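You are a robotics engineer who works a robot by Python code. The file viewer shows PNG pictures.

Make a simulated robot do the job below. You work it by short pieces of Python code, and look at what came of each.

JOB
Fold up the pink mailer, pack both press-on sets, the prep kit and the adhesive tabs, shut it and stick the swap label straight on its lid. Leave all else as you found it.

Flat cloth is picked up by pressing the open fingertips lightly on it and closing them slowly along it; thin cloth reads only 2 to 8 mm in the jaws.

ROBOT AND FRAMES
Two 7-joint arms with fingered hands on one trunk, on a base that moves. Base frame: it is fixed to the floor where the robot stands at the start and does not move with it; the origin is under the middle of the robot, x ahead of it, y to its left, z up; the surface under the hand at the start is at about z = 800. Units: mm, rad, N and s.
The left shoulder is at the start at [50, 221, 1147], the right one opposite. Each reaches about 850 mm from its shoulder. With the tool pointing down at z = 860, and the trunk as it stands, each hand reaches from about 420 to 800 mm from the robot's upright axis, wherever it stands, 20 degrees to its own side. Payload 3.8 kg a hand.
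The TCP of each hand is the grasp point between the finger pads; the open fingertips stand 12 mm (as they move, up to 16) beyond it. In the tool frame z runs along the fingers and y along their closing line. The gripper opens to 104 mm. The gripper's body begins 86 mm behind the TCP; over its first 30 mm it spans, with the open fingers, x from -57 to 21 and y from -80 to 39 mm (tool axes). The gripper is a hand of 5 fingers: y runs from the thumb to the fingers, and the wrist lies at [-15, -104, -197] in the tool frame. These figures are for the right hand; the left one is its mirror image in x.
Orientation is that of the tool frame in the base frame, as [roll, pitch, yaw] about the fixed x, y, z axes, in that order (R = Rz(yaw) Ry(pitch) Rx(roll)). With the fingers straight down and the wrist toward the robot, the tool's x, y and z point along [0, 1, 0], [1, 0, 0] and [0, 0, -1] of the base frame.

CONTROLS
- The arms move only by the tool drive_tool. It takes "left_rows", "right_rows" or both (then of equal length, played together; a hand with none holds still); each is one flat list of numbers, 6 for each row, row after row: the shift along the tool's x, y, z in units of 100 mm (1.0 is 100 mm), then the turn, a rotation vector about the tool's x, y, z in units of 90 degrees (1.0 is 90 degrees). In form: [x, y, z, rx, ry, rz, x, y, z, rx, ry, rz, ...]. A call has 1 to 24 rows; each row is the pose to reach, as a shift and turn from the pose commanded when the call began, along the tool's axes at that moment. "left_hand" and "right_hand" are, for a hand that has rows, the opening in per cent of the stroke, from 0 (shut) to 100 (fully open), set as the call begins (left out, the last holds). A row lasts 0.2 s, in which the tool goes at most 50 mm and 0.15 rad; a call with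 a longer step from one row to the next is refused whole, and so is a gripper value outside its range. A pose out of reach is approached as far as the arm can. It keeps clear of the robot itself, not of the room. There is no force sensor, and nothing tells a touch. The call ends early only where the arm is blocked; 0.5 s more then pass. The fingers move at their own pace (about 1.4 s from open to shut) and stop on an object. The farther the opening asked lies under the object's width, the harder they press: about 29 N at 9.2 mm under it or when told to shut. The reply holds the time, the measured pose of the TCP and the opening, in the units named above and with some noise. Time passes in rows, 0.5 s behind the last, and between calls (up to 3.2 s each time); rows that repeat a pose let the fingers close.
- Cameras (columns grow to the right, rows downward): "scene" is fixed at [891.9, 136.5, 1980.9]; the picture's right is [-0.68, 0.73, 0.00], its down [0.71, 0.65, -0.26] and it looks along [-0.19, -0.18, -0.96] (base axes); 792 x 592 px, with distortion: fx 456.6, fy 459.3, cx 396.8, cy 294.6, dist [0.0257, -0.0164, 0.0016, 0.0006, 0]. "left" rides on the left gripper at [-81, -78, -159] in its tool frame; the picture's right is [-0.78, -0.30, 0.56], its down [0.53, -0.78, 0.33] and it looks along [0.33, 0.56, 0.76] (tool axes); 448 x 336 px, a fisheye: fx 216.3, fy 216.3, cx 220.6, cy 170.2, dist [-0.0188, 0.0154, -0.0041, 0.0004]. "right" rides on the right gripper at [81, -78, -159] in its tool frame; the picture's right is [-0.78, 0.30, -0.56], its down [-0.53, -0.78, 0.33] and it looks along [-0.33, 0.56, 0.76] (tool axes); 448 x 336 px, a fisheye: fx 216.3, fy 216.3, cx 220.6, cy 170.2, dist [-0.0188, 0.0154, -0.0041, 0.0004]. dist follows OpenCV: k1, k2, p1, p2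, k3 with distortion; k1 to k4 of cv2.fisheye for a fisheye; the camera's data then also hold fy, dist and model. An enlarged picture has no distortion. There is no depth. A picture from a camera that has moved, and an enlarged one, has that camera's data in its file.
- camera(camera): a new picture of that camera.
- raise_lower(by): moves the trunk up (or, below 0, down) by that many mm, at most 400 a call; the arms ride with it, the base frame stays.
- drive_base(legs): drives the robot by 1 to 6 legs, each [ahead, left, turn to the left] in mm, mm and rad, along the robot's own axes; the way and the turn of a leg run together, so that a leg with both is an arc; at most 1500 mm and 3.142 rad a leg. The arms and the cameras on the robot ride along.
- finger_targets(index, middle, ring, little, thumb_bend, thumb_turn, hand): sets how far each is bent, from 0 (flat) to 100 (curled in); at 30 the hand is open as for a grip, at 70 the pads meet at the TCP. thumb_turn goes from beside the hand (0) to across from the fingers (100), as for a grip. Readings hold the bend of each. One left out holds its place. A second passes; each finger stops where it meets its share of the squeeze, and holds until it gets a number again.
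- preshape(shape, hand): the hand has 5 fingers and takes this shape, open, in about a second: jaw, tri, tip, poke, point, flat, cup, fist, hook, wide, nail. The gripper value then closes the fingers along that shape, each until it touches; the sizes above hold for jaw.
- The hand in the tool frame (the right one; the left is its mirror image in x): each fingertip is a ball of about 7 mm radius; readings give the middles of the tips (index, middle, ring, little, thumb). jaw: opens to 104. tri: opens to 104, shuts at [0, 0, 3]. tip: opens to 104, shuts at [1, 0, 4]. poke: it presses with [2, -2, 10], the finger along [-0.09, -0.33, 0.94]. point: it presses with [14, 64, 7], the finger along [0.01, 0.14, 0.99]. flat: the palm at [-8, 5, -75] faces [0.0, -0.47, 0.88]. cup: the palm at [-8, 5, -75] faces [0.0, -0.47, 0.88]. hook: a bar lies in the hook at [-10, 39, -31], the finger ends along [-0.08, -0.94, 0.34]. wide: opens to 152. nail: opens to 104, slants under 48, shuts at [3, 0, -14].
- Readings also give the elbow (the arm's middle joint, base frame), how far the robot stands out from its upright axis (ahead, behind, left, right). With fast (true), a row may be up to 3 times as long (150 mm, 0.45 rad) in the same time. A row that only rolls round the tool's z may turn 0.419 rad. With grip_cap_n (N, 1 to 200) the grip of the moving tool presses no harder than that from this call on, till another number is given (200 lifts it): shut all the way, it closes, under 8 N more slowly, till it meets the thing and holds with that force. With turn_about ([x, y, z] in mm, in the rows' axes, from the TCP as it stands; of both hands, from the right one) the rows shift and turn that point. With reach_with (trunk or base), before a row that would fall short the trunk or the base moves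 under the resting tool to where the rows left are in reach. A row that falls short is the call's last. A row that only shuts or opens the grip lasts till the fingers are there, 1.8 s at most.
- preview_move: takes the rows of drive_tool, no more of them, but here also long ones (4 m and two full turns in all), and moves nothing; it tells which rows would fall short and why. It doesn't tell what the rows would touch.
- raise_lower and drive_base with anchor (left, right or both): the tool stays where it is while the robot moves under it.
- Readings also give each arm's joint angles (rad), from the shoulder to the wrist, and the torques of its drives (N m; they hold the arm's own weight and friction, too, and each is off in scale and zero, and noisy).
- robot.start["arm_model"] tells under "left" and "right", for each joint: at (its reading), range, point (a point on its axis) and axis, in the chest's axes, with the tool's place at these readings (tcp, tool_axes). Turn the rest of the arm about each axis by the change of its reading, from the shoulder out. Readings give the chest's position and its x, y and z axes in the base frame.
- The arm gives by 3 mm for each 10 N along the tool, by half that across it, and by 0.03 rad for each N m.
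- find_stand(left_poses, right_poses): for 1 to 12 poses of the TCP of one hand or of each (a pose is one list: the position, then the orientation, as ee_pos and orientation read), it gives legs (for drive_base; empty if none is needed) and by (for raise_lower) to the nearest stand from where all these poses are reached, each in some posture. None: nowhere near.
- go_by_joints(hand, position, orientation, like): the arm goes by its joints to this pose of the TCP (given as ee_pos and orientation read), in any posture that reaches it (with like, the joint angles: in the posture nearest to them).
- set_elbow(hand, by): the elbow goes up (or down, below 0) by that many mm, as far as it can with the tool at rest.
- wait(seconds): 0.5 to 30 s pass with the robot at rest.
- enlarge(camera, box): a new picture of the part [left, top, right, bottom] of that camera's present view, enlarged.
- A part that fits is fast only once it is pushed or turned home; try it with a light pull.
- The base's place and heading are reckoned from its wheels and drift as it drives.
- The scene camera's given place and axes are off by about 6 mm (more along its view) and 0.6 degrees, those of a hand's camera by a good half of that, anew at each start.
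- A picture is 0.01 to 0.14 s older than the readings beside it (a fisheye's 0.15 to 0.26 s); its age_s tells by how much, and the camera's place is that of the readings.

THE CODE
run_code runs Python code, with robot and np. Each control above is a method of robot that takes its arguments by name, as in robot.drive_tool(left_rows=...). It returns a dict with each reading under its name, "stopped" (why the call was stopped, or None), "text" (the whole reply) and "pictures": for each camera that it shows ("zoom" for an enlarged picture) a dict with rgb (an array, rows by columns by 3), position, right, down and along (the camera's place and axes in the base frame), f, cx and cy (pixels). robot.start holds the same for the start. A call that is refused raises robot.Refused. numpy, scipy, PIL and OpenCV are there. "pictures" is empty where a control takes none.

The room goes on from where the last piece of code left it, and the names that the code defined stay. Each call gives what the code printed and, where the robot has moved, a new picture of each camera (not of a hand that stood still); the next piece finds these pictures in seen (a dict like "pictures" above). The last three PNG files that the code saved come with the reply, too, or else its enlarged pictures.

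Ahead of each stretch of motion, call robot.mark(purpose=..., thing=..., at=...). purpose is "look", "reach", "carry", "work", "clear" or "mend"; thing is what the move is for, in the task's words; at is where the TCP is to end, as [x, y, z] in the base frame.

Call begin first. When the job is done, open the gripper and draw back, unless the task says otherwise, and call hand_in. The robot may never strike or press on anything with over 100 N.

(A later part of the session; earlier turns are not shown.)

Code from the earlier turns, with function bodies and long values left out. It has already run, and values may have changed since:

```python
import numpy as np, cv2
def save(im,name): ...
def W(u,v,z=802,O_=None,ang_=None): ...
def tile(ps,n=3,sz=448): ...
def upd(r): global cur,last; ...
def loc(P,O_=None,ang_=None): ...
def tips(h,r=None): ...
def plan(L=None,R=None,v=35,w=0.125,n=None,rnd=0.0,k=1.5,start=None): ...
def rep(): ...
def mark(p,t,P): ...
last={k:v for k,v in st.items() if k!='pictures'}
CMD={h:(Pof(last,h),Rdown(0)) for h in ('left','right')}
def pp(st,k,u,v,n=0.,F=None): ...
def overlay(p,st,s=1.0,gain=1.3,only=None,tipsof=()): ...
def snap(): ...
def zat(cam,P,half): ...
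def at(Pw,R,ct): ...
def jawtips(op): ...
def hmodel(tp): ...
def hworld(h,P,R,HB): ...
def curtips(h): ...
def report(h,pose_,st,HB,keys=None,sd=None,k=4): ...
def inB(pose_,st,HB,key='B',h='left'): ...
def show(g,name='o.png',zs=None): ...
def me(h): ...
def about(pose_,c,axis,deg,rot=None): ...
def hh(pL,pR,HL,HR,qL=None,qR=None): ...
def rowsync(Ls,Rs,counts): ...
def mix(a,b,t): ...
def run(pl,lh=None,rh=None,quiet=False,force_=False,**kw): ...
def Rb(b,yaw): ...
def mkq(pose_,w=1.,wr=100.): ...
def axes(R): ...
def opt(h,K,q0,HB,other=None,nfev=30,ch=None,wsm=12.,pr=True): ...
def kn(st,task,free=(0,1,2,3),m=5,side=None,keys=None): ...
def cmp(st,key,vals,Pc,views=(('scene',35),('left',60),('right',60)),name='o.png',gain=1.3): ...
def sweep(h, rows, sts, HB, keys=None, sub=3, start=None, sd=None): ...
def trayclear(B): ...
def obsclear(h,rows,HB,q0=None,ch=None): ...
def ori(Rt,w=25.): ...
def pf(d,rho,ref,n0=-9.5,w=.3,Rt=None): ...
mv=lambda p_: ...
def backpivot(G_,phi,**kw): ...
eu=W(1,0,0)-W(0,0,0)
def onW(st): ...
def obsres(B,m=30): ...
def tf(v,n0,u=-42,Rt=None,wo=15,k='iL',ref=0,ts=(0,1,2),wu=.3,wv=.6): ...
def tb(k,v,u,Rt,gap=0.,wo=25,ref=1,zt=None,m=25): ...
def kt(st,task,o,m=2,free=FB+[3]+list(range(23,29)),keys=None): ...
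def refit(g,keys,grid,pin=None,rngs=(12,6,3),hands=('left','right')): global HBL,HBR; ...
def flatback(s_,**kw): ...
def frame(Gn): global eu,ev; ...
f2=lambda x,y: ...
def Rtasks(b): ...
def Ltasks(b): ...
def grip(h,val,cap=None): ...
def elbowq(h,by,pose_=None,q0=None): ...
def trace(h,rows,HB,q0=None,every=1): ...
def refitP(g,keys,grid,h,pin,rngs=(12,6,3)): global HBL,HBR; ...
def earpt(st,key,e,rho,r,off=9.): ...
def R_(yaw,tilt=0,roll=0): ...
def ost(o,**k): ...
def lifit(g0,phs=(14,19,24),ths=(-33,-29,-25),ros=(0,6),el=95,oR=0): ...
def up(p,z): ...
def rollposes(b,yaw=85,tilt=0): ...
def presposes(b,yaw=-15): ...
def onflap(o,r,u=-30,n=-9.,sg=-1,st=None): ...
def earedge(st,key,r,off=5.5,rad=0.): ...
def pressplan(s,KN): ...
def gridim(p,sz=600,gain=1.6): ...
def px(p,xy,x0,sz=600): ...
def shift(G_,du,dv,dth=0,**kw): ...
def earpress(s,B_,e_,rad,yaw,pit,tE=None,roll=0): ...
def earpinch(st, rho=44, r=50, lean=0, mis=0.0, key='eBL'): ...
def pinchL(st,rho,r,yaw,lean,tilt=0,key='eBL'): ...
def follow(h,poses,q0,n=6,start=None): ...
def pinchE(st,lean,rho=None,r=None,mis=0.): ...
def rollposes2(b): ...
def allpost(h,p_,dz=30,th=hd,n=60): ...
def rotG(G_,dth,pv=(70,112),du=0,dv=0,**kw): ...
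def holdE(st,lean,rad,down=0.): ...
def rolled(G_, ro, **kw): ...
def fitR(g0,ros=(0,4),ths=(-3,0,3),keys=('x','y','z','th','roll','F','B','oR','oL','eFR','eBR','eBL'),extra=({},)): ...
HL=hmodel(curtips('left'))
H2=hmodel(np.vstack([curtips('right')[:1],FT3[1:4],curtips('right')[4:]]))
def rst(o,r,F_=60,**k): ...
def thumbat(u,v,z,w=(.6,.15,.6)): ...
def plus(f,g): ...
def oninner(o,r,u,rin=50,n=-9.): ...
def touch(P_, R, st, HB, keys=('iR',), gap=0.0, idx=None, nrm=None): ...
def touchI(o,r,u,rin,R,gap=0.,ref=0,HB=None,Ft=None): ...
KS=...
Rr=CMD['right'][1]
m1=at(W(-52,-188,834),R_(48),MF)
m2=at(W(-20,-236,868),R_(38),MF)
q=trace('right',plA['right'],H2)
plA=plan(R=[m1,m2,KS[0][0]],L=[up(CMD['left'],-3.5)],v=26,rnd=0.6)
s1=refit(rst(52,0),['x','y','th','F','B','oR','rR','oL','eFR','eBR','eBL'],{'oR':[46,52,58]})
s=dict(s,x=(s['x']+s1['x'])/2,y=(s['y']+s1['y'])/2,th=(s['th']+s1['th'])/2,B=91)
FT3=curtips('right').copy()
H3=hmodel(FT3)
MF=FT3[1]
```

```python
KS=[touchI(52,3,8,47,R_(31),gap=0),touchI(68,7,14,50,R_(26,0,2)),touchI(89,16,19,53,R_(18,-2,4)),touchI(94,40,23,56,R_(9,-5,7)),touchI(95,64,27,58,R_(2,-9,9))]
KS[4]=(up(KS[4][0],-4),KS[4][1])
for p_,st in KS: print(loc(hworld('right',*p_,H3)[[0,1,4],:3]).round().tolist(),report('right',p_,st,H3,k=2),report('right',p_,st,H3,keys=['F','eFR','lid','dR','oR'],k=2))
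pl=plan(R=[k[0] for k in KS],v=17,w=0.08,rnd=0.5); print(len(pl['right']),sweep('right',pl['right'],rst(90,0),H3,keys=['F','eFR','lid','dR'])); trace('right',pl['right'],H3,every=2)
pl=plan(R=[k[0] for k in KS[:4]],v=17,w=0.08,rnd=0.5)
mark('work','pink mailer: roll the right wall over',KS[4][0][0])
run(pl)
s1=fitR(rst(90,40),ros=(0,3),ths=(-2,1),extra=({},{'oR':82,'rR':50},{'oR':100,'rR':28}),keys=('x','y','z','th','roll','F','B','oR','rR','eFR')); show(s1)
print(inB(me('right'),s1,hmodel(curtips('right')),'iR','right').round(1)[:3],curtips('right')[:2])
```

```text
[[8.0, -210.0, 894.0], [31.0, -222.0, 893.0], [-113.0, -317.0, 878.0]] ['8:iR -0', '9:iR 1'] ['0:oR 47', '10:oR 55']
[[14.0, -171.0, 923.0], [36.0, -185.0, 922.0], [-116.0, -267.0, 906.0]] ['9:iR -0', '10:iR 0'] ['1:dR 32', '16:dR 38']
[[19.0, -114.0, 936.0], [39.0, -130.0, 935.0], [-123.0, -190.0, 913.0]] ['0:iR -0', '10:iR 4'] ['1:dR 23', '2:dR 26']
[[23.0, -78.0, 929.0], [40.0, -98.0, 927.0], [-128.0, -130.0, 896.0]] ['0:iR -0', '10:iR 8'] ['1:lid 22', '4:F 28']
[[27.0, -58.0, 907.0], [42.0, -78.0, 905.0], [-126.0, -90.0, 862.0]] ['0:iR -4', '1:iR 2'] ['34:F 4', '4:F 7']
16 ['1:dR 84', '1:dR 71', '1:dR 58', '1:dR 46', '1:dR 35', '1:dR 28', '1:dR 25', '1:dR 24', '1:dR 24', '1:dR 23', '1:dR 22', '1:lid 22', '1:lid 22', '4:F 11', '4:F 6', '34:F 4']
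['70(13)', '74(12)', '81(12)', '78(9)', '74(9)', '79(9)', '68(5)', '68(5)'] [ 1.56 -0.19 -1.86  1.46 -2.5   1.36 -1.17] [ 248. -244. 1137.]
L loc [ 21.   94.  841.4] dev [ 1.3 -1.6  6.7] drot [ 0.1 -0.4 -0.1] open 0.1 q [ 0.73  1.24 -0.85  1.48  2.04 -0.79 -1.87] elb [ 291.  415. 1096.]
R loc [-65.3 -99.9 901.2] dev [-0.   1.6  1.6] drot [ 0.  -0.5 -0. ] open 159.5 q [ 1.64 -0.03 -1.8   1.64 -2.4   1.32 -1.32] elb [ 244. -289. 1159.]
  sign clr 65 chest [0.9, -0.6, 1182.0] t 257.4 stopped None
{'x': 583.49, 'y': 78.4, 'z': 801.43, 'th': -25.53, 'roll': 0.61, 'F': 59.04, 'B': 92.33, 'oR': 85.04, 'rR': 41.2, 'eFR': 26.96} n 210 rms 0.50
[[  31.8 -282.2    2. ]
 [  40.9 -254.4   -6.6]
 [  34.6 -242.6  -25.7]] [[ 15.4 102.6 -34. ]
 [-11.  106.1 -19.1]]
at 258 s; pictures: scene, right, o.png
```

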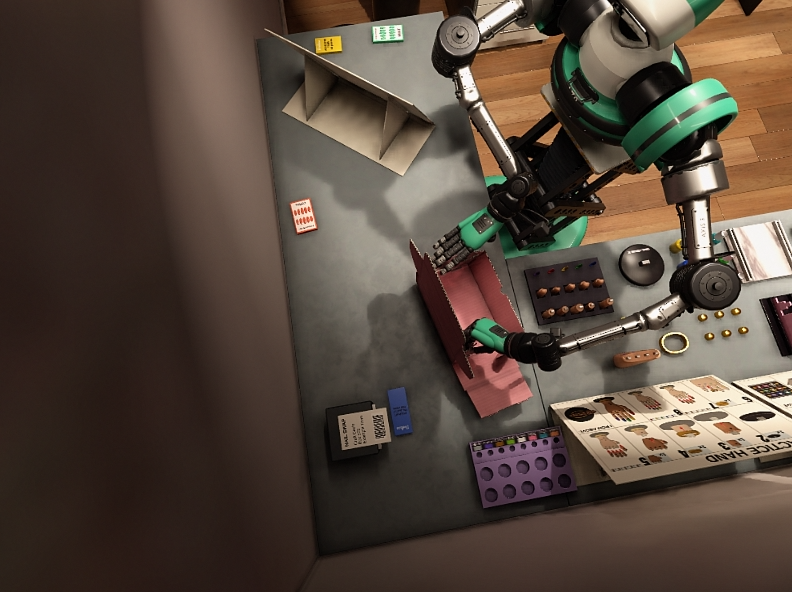

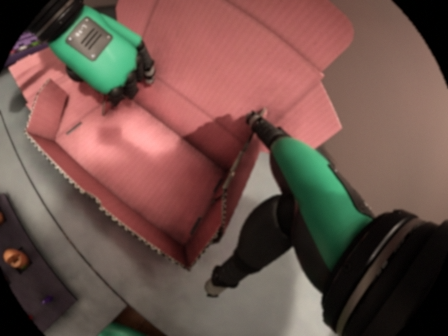

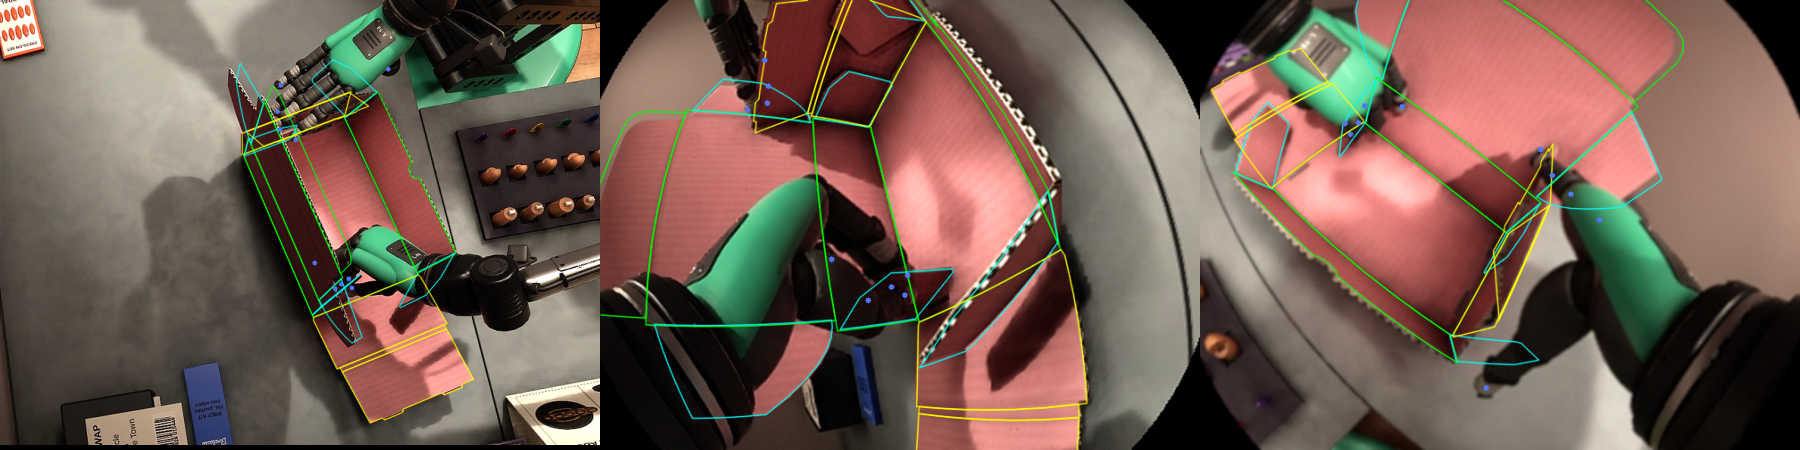

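```python
s=dict(s,x=s1['x'],y=s1['y'],th=s1['th']); frame(s)
FT3=curtips('right').copy(); H3=hmodel(FT3); MF=FT3[1]
def atin(o,r,u,rin,R,ref=1,n=-8.): return at(oninner(o,r,u,rin,n),R,FT3[ref])
Pa=atin(89,55,42,55,R_(7,-8,8)); Pb=atin(91,68,42,54,R_(5,-9,8))
for p_,st in ((Pa,rst(89,55)),(Pb,rst(91,68))):
    print(loc(hworld('right',*p_,H3)[[0,1,4],:3]).round().tolist(),report('right',p_,st,H3,k=3),report('right',p_,st,H3,keys=['F','eFR','lid','dR','oR'],k=2),hh(CMD['left'],p_,HL,H3)[0])
pl=plan(R=[Pa,Pb],v=12,w=0.06,rnd=0.4); print(sweep('right',pl['right'],rst(90,0),H3,keys=['F','eFR'])); trace('right',pl['right'],H3)
run(pl)
s1=fitR(rst(90,66),ros=(0,),ths=(-1,1),extra=({},{'oR':82,'rR':72},{'oR':98,'rR':55}),keys=('x','y','z','th','F','B','oR','rR')); show(s1)
print(inB(me('right'),s1,hmodel(curtips('right')),'iR','right').round(1)[:3],inB(me('right'),s1,hmodel(curtips('right')),'F','right').round(1)[4],loc(tips('right')[4]).round(),curtips('right')[:2])
```

```text
[[33.0, -54.0, 939.0], [42.0, -77.0, 921.0], [-125.0, -103.0, 882.0]] ['1:iR -1', '0:iR 4', '16:iR 4'] ['4:F 12', '34:F 19'] d 100 L17 R0
[[34.0, -43.0, 926.0], [42.0, -66.0, 909.0], [-125.0, -86.0, 867.0]] ['1:iR -1', '16:iR 4', '4:F 5'] ['4:F 5', '34:F 6'] d 87 L11 R0
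['4:F 25', '4:F 18', '4:F 13', '4:F 8', '4:F 5', '4:F 5']
['69(5)', '67(5)', '67(5)', '68(5)', '70(5)', '71(5)'] [ 1.57 -0.2  -1.85  1.44 -2.49  1.34 -1.23] [ 249. -240. 1139.]
L loc [ 21.2  93.6 841. ] dev [ 1.3 -1.9  6.3] drot [ 0.2 -0.1  0. ] open 0.1 q [ 0.73  1.24 -0.85  1.47  2.04 -0.79 -1.87] elb [ 291.  412. 1097.]
R loc [-59.1 -62.7 875.6] dev [ 1.7 -1.1  0.6] drot [-0.2 -0.9 -0.4] open 151.3 q [ 1.42 -0.17 -1.73  1.44 -2.65  1.42 -1.33] elb [ 241. -245. 1100.]
  sign clr 63 chest [-0.2, -0.7, 1182.5] t 260.4 stopped None
{'x': 584.51, 'y': 76.9, 'z': 802.96, 'th': -24.82, 'F': 60.81, 'B': 88.98, 'oR': 91.84, 'rR': 79.97} n 152 rms 0.65
[[  27.7 -268.5  -27.3]
 [  41.9 -250.3  -26. ]
 [  32.4 -225.2  -26.5]] [-154.5  -83.9  -13.7] [-123.  -86.  866.] [[ 11.9  96.  -25.3]
 [ -7.5 108.1 -21.9]]
at 261 s; pictures: scene, right, o.png
```

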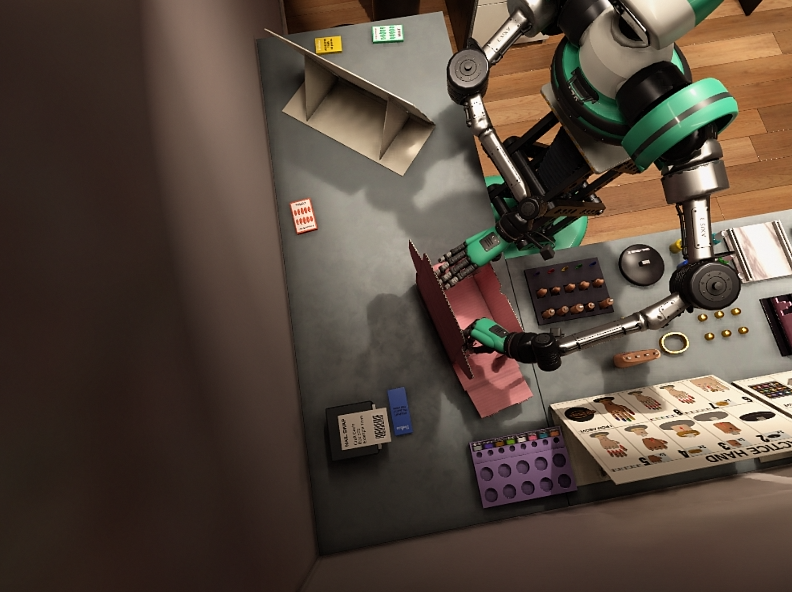

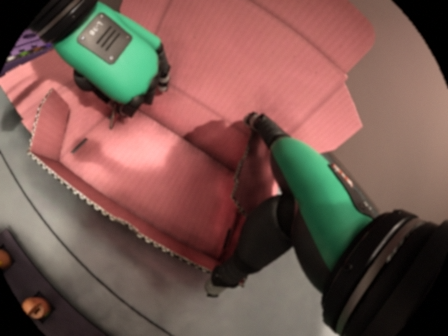

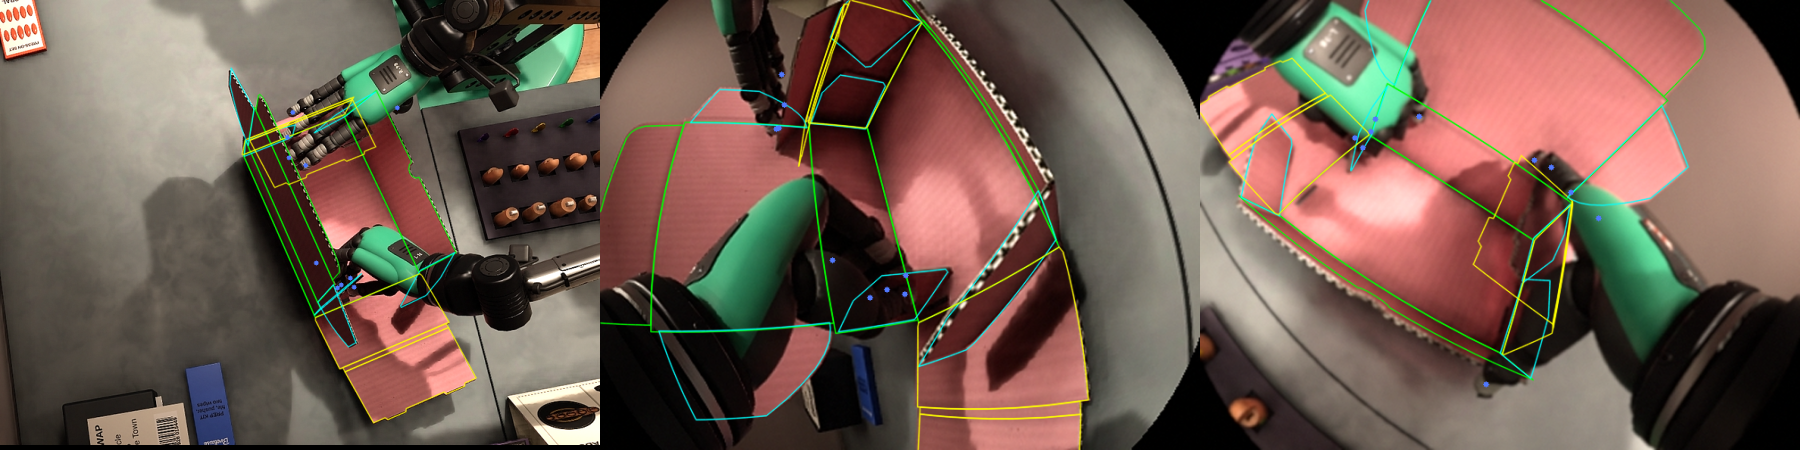

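```python
g=dict(s1,rR=65,oR=91,F=59,eFR=105,B=90)
s1=refit(g,['x','y','th','F','oR','rR'],{'rR':[60,66,71],'F':[56,60]},rngs=(6,4,3))
ims=[]
for c,P_,hf in (('right',tips('right')[4],50),('left',tips('right')[4],45),('scene',tips('right')[4],25),('left',pp(s1,'iR',0,-215),55),('right',pp(s1,'iR',-20,-240),70),('left',pp(s1,'eFR',-120,-150),40)):
    p=zat(c,P_,hf); ims.append(overlay(p,s1,600/p['rgb'].shape[1],gain=1.7,tipsof=('right',)))
save(tile(ims,3,600),'o.png'); print(inB(me('right'),s1,hmodel(curtips('right')),'iR','right').round(1)[:3],inB(me('right'),s1,hmodel(curtips('right')),'F','right').round(1)[4])
```

```text
{'x': 584.84, 'y': 77.2, 'th': -24.82, 'F': 60.62, 'oR': 90.77, 'rR': 54.65} n 132 rms 0.65
[[  27.6 -274.7    8.5]
 [  41.8 -257.8    1.7]
 [  32.2 -235.5   -9.9]] [-154.6  -84.3  -13.6]
at 261 s; pictures: o.png
```

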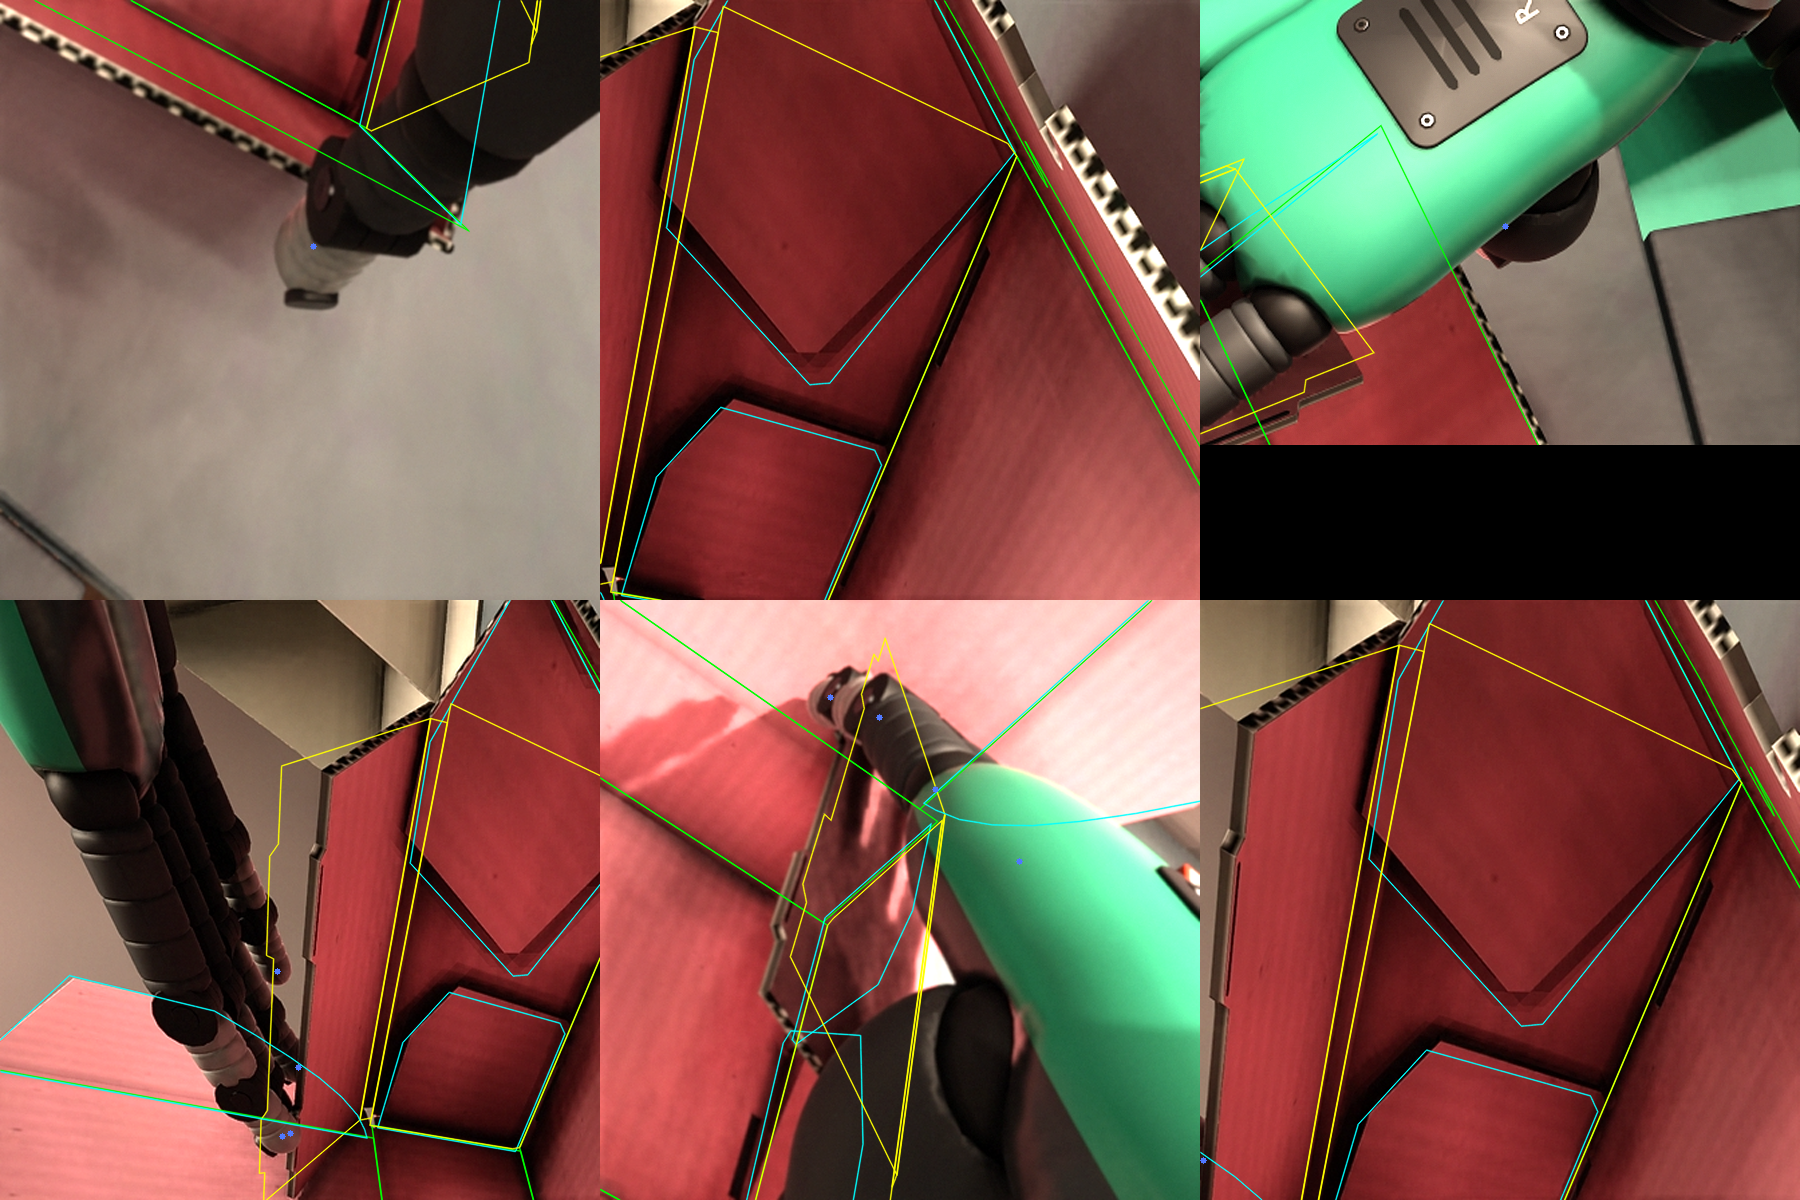

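```python
s=dict(s,x=s1['x'],y=s1['y'],th=s1['th']); frame(s)
P0=CMD['right']; c=tips('right')[1]; Pn=about(P0,c,P0[1][:,0],-3.0)
if hworld('right',*Pn,H3)[4,2]>hworld('right',*P0,H3)[4,2]: Pn=about(P0,c,P0[1][:,0],3.0)
Pm=(P0[0]-4*eu,P0[1]); Pn=(Pn[0]-4*eu,Pn[1]); print(loc(hworld('right',*Pn,H3)[4,:3]).round(1)); trace('right',[Pn],H3)
mark('work','pink mailer: front wall upright',Pn[0])
run(rowsync(None,[mix(Pm,Pn,0.3),Pn],[1,1]),quiet=True)
upd(robot.finger_targets(thumb_bend=50,hand='right')); print(curtips('right'),last['right_bend']); rep()
s1=fitR(rst(91,63,F_=80),ros=(0,),ths=(-1,1,3),extra=({},{'F':72},{'F':86},{'F':60}),keys=('x','y','z','th','F','B','oR','rR')); show(s1)
print(inB(me('right'),s1,hmodel(curtips('right')),'iR','right').round(1)[:3],inB(me('right'),s1,hmodel(curtips('right')),'F','right').round(1)[4],loc(tips('right')[4]).round())
```

```text
[-128.8  -82.2  857.8]
['67(5)'] [ 1.41 -0.19 -1.76  1.44 -2.69  1.42 -1.29] [ 239. -241. 1099.]
[[ 11.9  95.6 -24.2]
 [-10.8 107.5 -20.5]
 [-31.6  96.5 -24.2]
 [-54.6  78.3 -37.9]
 [-10.1 -46.9   2.9]] [0.0, 0.0, 0.0, 0.0, 32.0, 100.0]
L loc [ 20.7  94.1 841. ] dev [ 1.4 -1.7  6.3] drot [ 0.1 -0.2 -0.1] open 0.1 q [ 0.73  1.24 -0.85  1.48  2.04 -0.79 -1.87] elb [ 292.  411. 1099.]
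R loc [-64.7 -61.7 868.9] dev [ 0.4 -2.3 -0.7] drot [-0.2 -0.6 -0.5] open 132.6 q [ 1.37 -0.18 -1.73  1.45 -2.75  1.46 -1.32] elb [ 238. -242. 1090.]
  sign clr 64 chest [1.1, -0.1, 1181.7] t 262.8 stopped None
{'x': 585.32, 'y': 77.17, 'z': 802.82, 'th': -24.74, 'F': 72.58, 'B': 88.98, 'oR': 92.21, 'rR': 52.57} n 104 rms 0.67
[[  21.8 -270.    10.3]
 [  36.1 -250.3    1.5]
 [  26.5 -231.6   -9.7]] [-134.2  -73.9  -17.9] [-109.  -74.  854.]
at 263 s; pictures: scene, right, o.png
```

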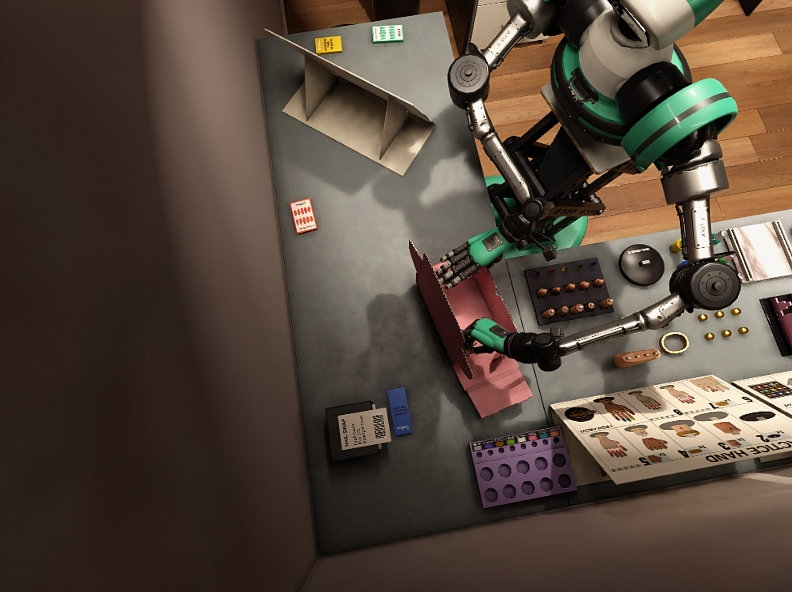

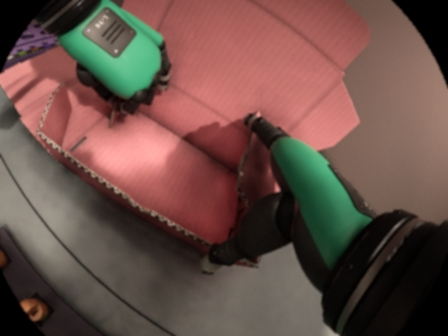

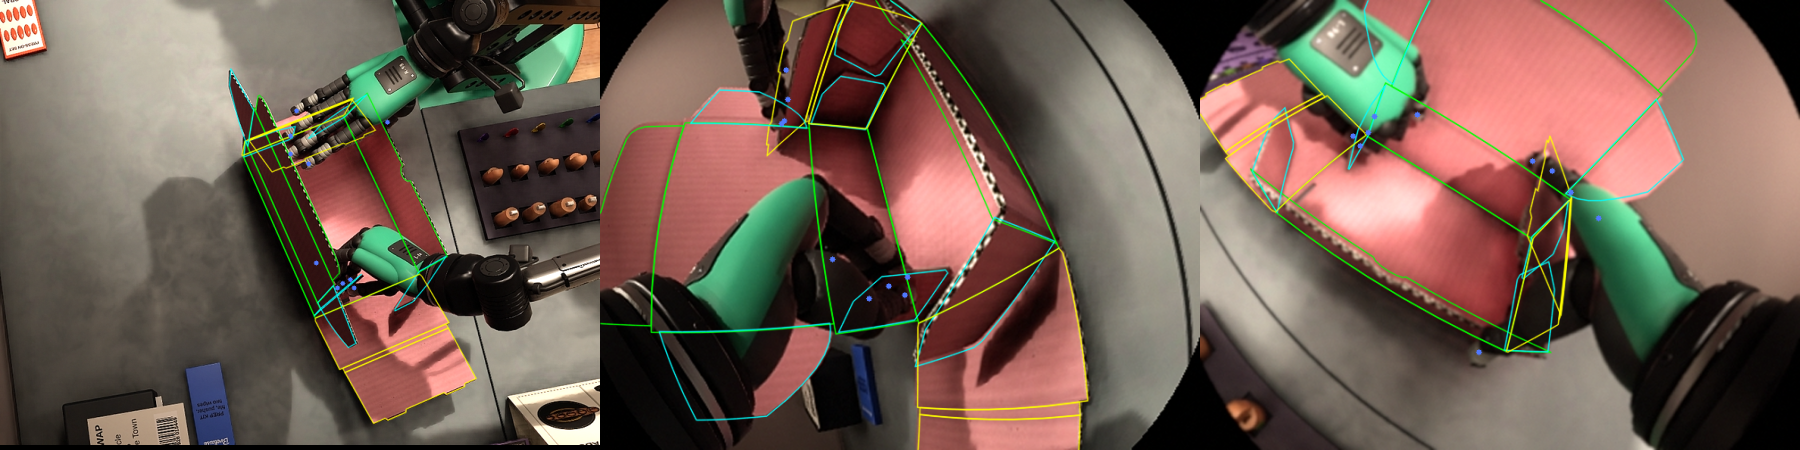

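```python
upd(robot.finger_targets(thumb_bend=63,hand='right')); print(curtips('right'),last['right_bend'])
s1=fitR(rst(91,63,F_=84),ros=(0,),ths=(-1,1,3),extra=({},{'F':78},{'F':89}),keys=('x','y','z','th','F','B','oR')); show(s1)
print(inB(me('right'),s1,hmodel(curtips('right')),'iR','right').round(1)[:3],inB(me('right'),s1,hmodel(curtips('right')),'F','right').round(1)[4],loc(tips('right')[4]).round())
```

```text
[[ 11.9  95.6 -24.2]
 [ -9.5 105.  -18.2]
 [-31.6  96.5 -24.2]
 [-54.6  78.3 -37.9]
 [-15.2 -49.8   1.7]] [0.0, 0.0, 0.0, 0.0, 32.0, 100.0]
{'x': 584.99, 'y': 77.57, 'z': 802.72, 'th': -24.83, 'F': 72.46, 'B': 88.66, 'oR': 88.23} n 156 rms 0.70
[[  22.8 -275.4    4.3]
 [  35.1 -254.9    0.7]
 [  27.5 -235.   -11.2]] [-134.8  -79.1  -19.3] [-111.  -79.  854.]
at 264 s; pictures: scene, right, o.png
```

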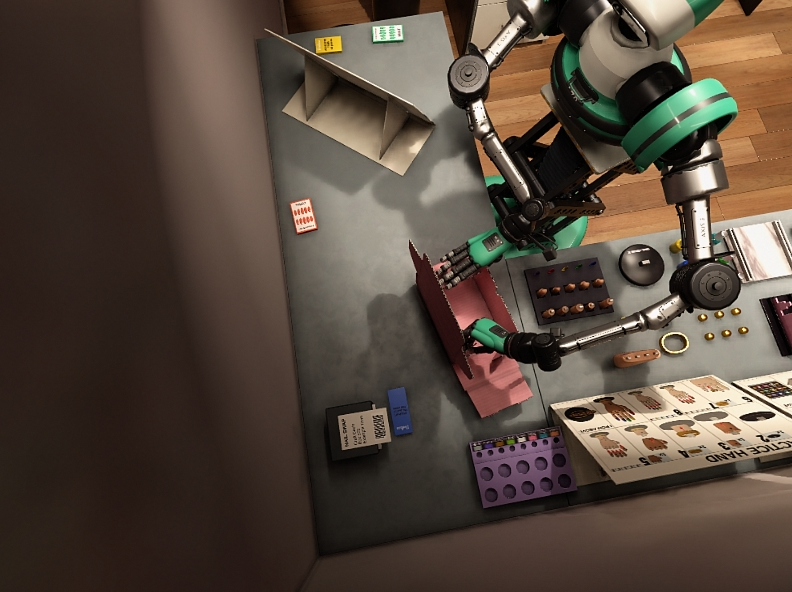

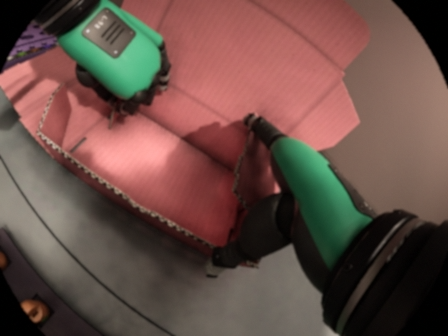

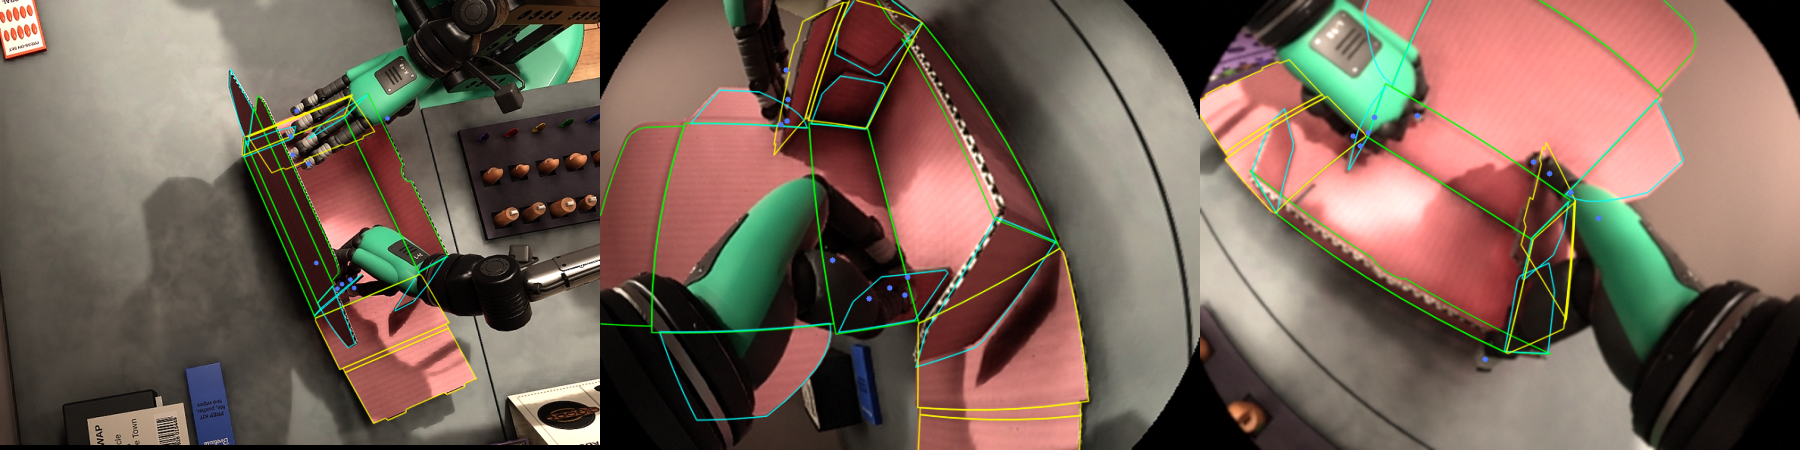

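```python
s=dict(s,x=s1['x'],y=s1['y'],th=s1['th']); frame(s); print(loc(CMD['right'][0]).round(1),axes(CMD['right'][1]))
J61=jawtips(61); H61=hmodel(J61)
Pn=(W(-49,-64,879),R_(5,-11,3)); Bw=hworld('right',*Pn,H61); st=rst(91,93,F_=88); print(loc(Bw[:5,:3]).round().tolist(),report('right',Pn,st,H61,k=6),inB(Pn,st,H61,'iR','right')[:3].round()); trace('right',[Pn],H61)
mark('work','pink mailer: front wall upright, right wall over the ears',Pn[0])
run(plan(R=[Pn],n=5),rh=40)
HR=hmodel(curtips('right')); print(curtips('right'))
s1=fitR(rst(90,93,F_=86),ros=(0,),ths=(-1,2),extra=({},{'F':78},{'oR':80,'rR':100},{'rR':80}),keys=('x','y','z','th','F','B','oR','rR')); show(s1)
print(inB(me('right'),s1,HR,'iR','right').round(1)[:3],inB(me('right'),s1,HR,'F','right').round(1)[4],loc(tips('right')).round().tolist())
```

```text
[-65.1 -59.8 869.6] ('y', [0.98, 0.07, 0.21], 'z', [0.2, 0.15, -0.97])
[[-13.0, -55.0, 883.0], [-11.0, -71.0, 882.0], [-9.0, -88.0, 885.0], [-11.0, -104.0, 900.0], [-86.0, -67.0, 870.0]] ['1:iR -5', '2:iR -4', '0:iR -3', '4:F -0', '34:F 5', '16:iR 5'] [[ -13. -256.   -6.]
 [ -11. -240.   -4.]
 [  -9. -223.   -5.]]
['70(5)'] [ 1.4  -0.21 -1.7   1.37 -2.67  1.46 -1.44] [ 241. -234. 1098.]
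L loc [ 20.7  94.  841. ] dev [ 1.3 -1.4  6.3] drot [ 0.2 -0.3 -0.1] open 0.8 q [ 0.73  1.24 -0.85  1.48  2.04 -0.79 -1.87] elb [ 290.  415. 1094.]
R loc [-46.3 -63.2 885.6] dev [2.7 0.8 6.6] drot [-0.2 -2.2  0.1] open 116.0 q [ 1.42 -0.2  -1.71  1.38 -2.69  1.46 -1.42] elb [ 242. -234. 1101.]
  sign clr 68 chest [1.1, 0.1, 1181.8] t 265.7 stopped None
[[  5.4  47.    2.5]
 [-10.8  51.8   3.3]
 [-27.3  39.2  -0.1]
 [-42.7  44.9 -13.3]
 [ -0.1 -82.4 -14.1]]
{'x': 583.56, 'y': 77.73, 'z': 808.03, 'th': -25.47, 'F': 75.32, 'B': 91.31, 'oR': 82.63, 'rR': 93.0} n 146 rms 0.99
[[   1.2 -269.9   -2.7]
 [   7.9 -254.4   -3.2]
 [  -3.3 -236.5   -4. ]] [-158.   -72.3  -32.6] [[-1.0, -54.0, 894.0], [6.0, -69.0, 894.0], [-6.0, -87.0, 893.0], [-1.0, -103.0, 906.0], [-129.0, -71.0, 881.0]]
at 267 s; pictures: scene, right, o.png
```

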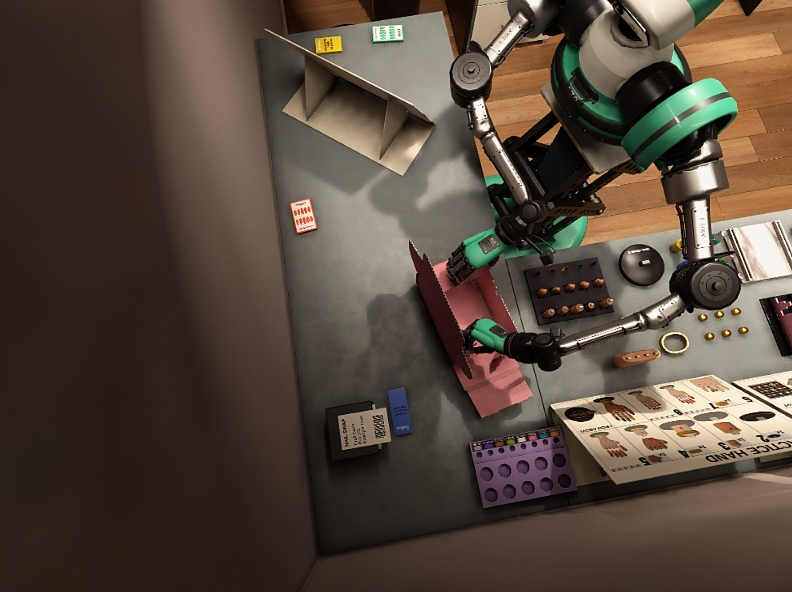

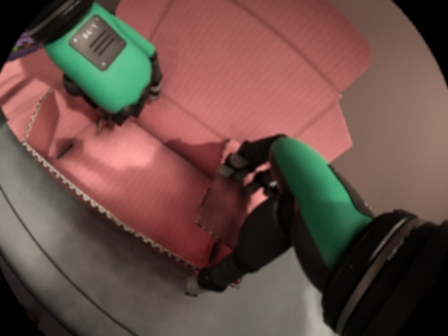

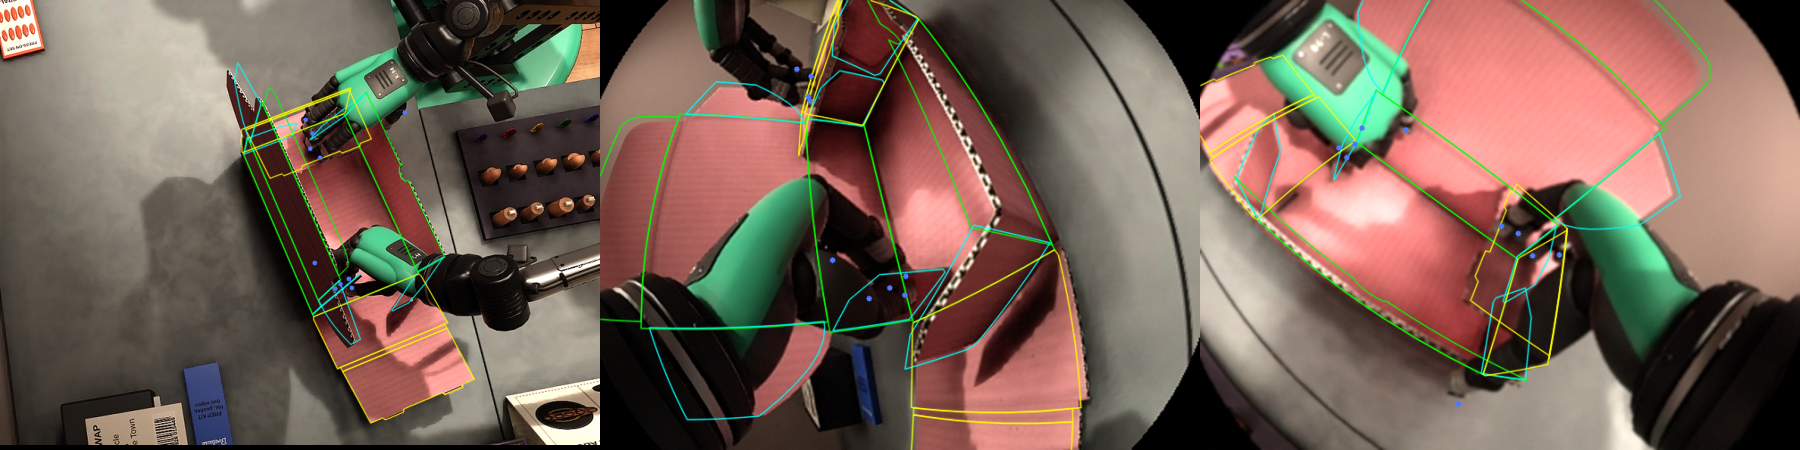

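```python
snap(); rep(); print(curtips('right'),last['right_bend']); HR=hmodel(curtips('right'))
g=dict(rst(88,86,F_=72),x=s['x'],y=s['y'],th=s['th'],B=90,eFR=100)
s1=refit(g,['x','y','th','F','oR','rR'],{'rR':[80,86,92],'F':[68,73],'oR':[84,90]},rngs=(6,4,3))
ims=[]
for c,P_,hf in (('right',tips('right')[4],60),('left',pp(s1,'iR',0,-215),55),('scene',pp(s1,'iR',0,-230),40),('left',pp(s1,'eFR',-120,-150),35),('right',pp(s1,'iR',-20,-240),70),('right',pp(s1,'F',-140,0),90)):
    p=zat(c,P_,hf); ims.append(overlay(p,s1,600/p['rgb'].shape[1],gain=1.7,tipsof=('right',)))
save(tile(ims,3,600),'o.png'); print(inB(me('right'),s1,HR,'iR','right').round(1)[:4],inB(me('right'),s1,HR,'F','right').round(1)[4])
```

```text
L loc [ 20.7  94.  841. ] dev [ 1.3 -1.4  6.3] drot [ 0.2 -0.3 -0.1] open 0.8 q [ 0.73  1.24 -0.85  1.48  2.04 -0.79 -1.87] elb [ 290.  415. 1094.]
R loc [-46.3 -63.2 885.6] dev [2.7 0.8 6.6] drot [-0.2 -2.2  0.1] open 116.0 q [ 1.42 -0.2  -1.71  1.38 -2.69  1.46 -1.42] elb [ 242. -234. 1101.]
  sign clr 68 chest [1.1, 0.1, 1181.8] t 265.7 stopped None
[[  5.4  47.    2.5]
 [-10.8  51.8   3.3]
 [-27.3  39.2  -0.1]
 [-42.7  44.9 -13.3]
 [ -0.1 -82.4 -14.1]] [40.0, 35.0, 46.0, 43.0, 0.0, 100.0]
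{'x': 585.07, 'y': 77.22, 'th': -24.81, 'F': 73.04, 'oR': 93.18, 'rR': 63.84} n 131 rms 0.72
[[  -1.  -256.3   11.1]
 [   5.5 -241.7    5.6]
 [  -5.8 -225.2   -0.8]
 [  -1.7 -215.7  -19.2]] [-164.8  -71.   -30.1]
at 267 s; pictures: o.png
```

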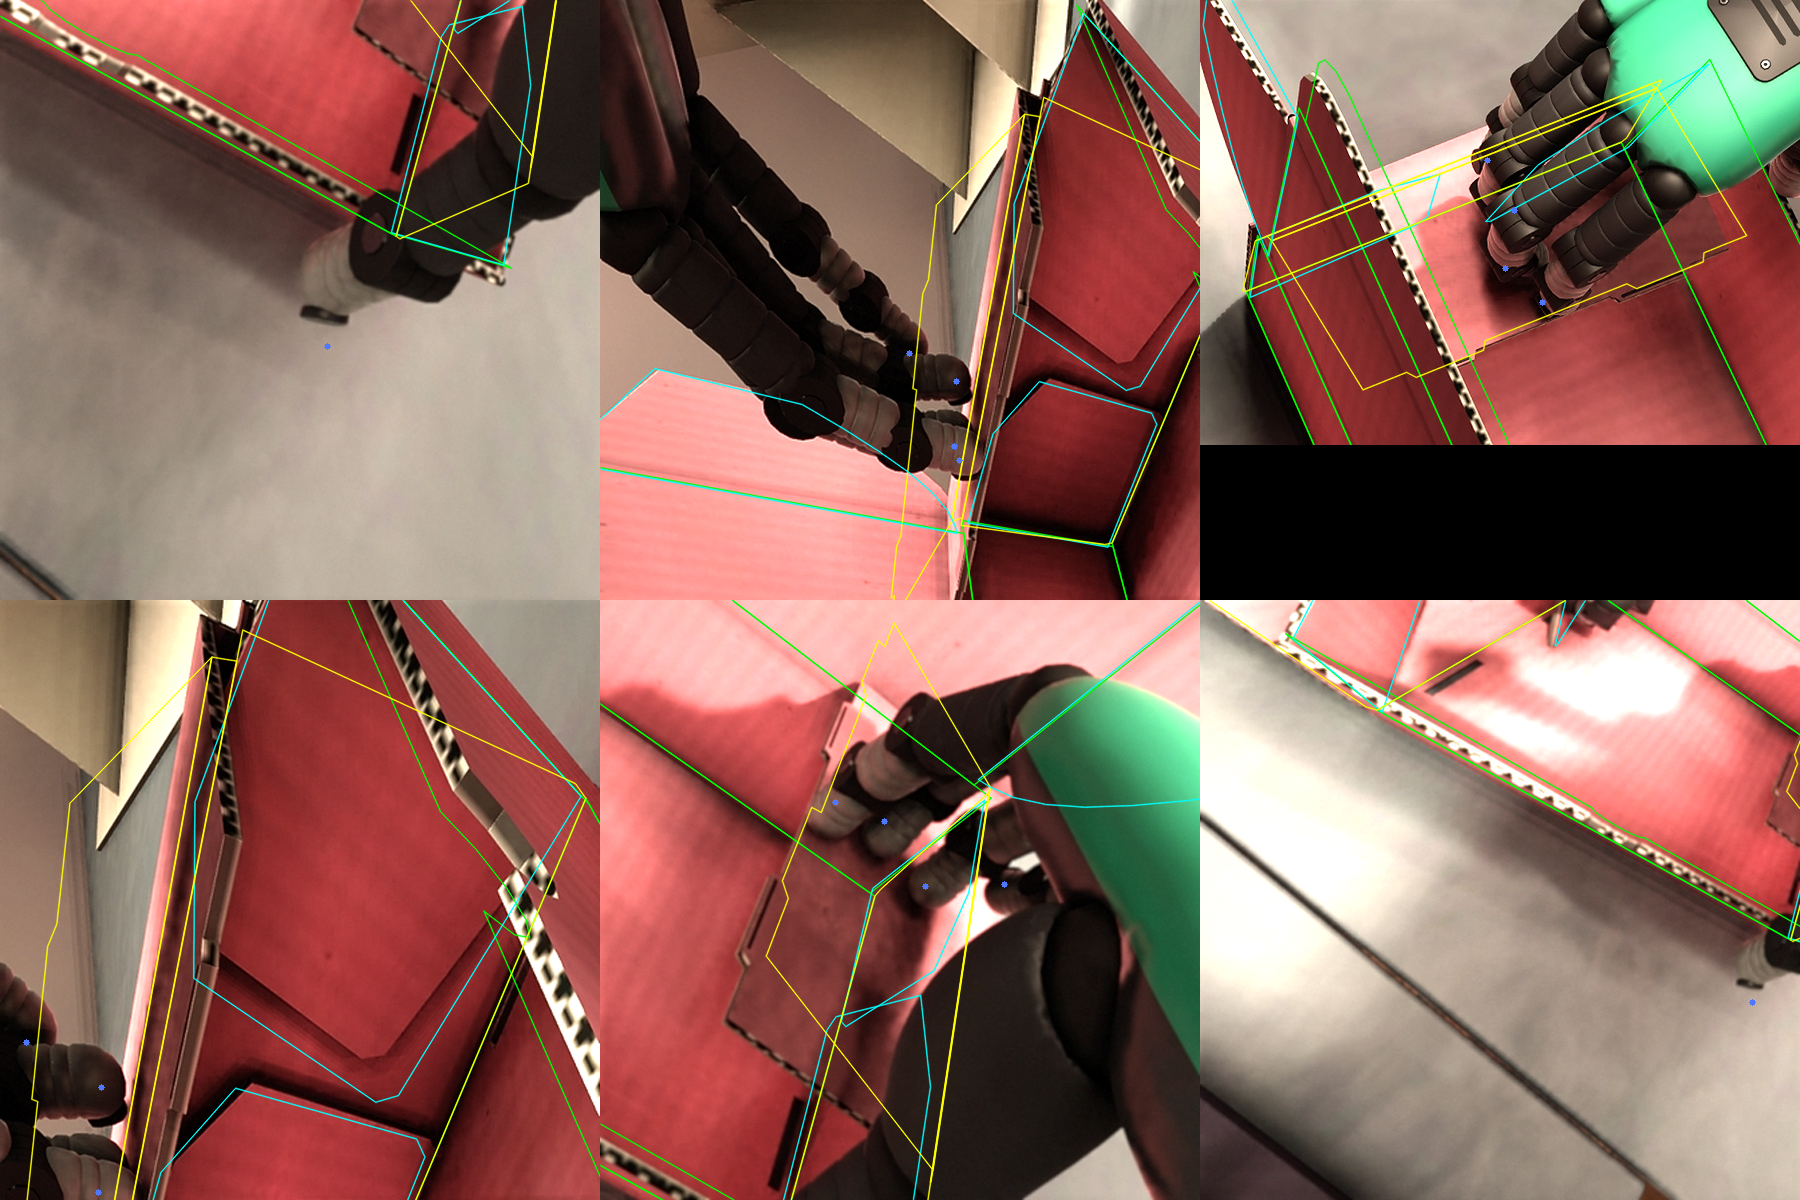

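```python
r=robot.camera(camera='right'); print([k for k in r if k!='pictures'],r['text'][:300])
r=robot.preview_move(right_rows=[0.]*6); print([k for k in r],r['text'][:500])
```

```text
['stopped', 'text', 'taken'] taken
['stopped', 'text', 'every row is in reach', 'right fingertips at the last pose, as now bent (base frame)', 'pictures'] every row is in reach
right fingertips at the last pose, as now bent (base frame): [[550.0, 32.0, 883.0], [547.0, 16.0, 884.0], [540.0, 0.0, 886.0], [535.0, -14.0, 897.0], [460.0, 60.0, 868.0]]
at 267 s; pictures: scene
```

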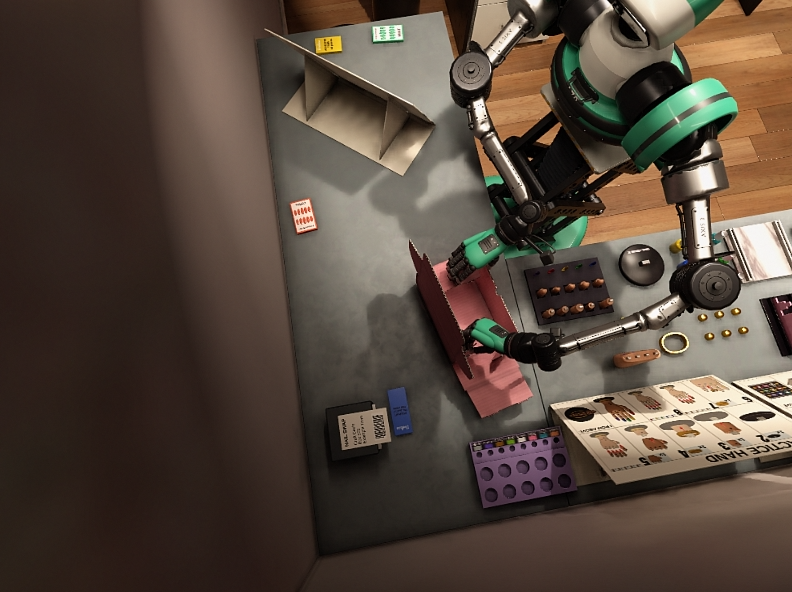

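```python
import ast
def fresh(h):
    r=robot.preview_move(**{h+'_rows':[0.]*6}); k=[x for x in r if 'fingertips' in x][0]; T=np.array(r[k],float)
    Tt=(T-CMD[h][0])@CMD[h][1]; last[h+'_fingertips']=Tt.tolist(); return curtips(h)
FT4=fresh('right').copy(); print(FT4.round(1)); H4=hmodel(FT4); print(loc(tips('right')).round().tolist())
def poseI(Pi,yaw,tilt,roll,ref=0,Ft=None): return at(W(*Pi),R_(yaw,tilt,roll),(FT4 if Ft is None else Ft)[ref])
SW=[((-3,-54,892),7,-14.5,3),((-2,-54,891),16,-14.5,2),((-1,-54,887),25,-13,0),((0,-55,878),31,-9,-3)]
Pw=[poseI(*k) for k in SW]
for p_,st in zip(Pw,(rst(88,82,F_=72),rst(88,84,F_=76),rst(88,92,F_=82),rst(88,104,F_=87))):
    print(loc(hworld('right',*p_,H4)[:5,:3]).round().tolist(),report('right',p_,st,H4,k=4))
print([(float(x[0]),float(x[1]),x[2],x[3].round(2).tolist()) for x in follow('right',Pw,last['right_joint angles'])])
```

```text
[[  4.6  37.    3.4]
 [-11.4  39.8   2. ]
 [-28.7  39.   -1.1]
 [-43.   41.2 -12.6]
 [  0.6 -58.3  -0.1]]
[[-10.0, -55.0, 891.0], [-6.0, -71.0, 892.0], [-6.0, -89.0, 894.0], [-5.0, -103.0, 905.0], [-103.0, -68.0, 872.0]]
[[-3.0, -54.0, 892.0], [1.0, -70.0, 893.0], [2.0, -87.0, 895.0], [4.0, -102.0, 906.0], [-95.0, -70.0, 871.0]] ['0:iR -8', '4:F -7', '1:iR -6', '2:iR -1']
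[[-2.0, -54.0, 891.0], [5.0, -69.0, 892.0], [8.0, -86.0, 895.0], [12.0, -100.0, 906.0], [-90.0, -84.0, 870.0]] ['0:iR -8', '4:F -8', '1:iR -5', '2:iR -0']
[[-1.0, -54.0, 887.0], [8.0, -68.0, 889.0], [14.0, -84.0, 892.0], [20.0, -97.0, 903.0], [-84.0, -97.0, 869.0]] ['4:F -9', '34:F -3', '0:iR -3', '1:iR -1']
[[-0.0, -55.0, 878.0], [10.0, -67.0, 881.0], [18.0, -83.0, 884.0], [25.0, -94.0, 897.0], [-79.0, -107.0, 867.0]] ['4:F -8', '34:F -7', '1:iR 1', '0:iR 1']
[(0.0, 0.15, 66, [1.42, -0.19, -1.72, 1.39, -2.71, 1.43, -1.43]), (0.0, 0.16, 57, [1.45, -0.11, -1.74, 1.47, -2.7, 1.31, -1.53]), (0.0, 0.21, 56, [1.47, -0.05, -1.75, 1.5, -2.65, 1.19, -1.66]), (0.0, 0.32, 57, [1.5, -0.04, -1.75, 1.46, -2.54, 1.12, -1.82])]
at 267 s; pictures: scene
```

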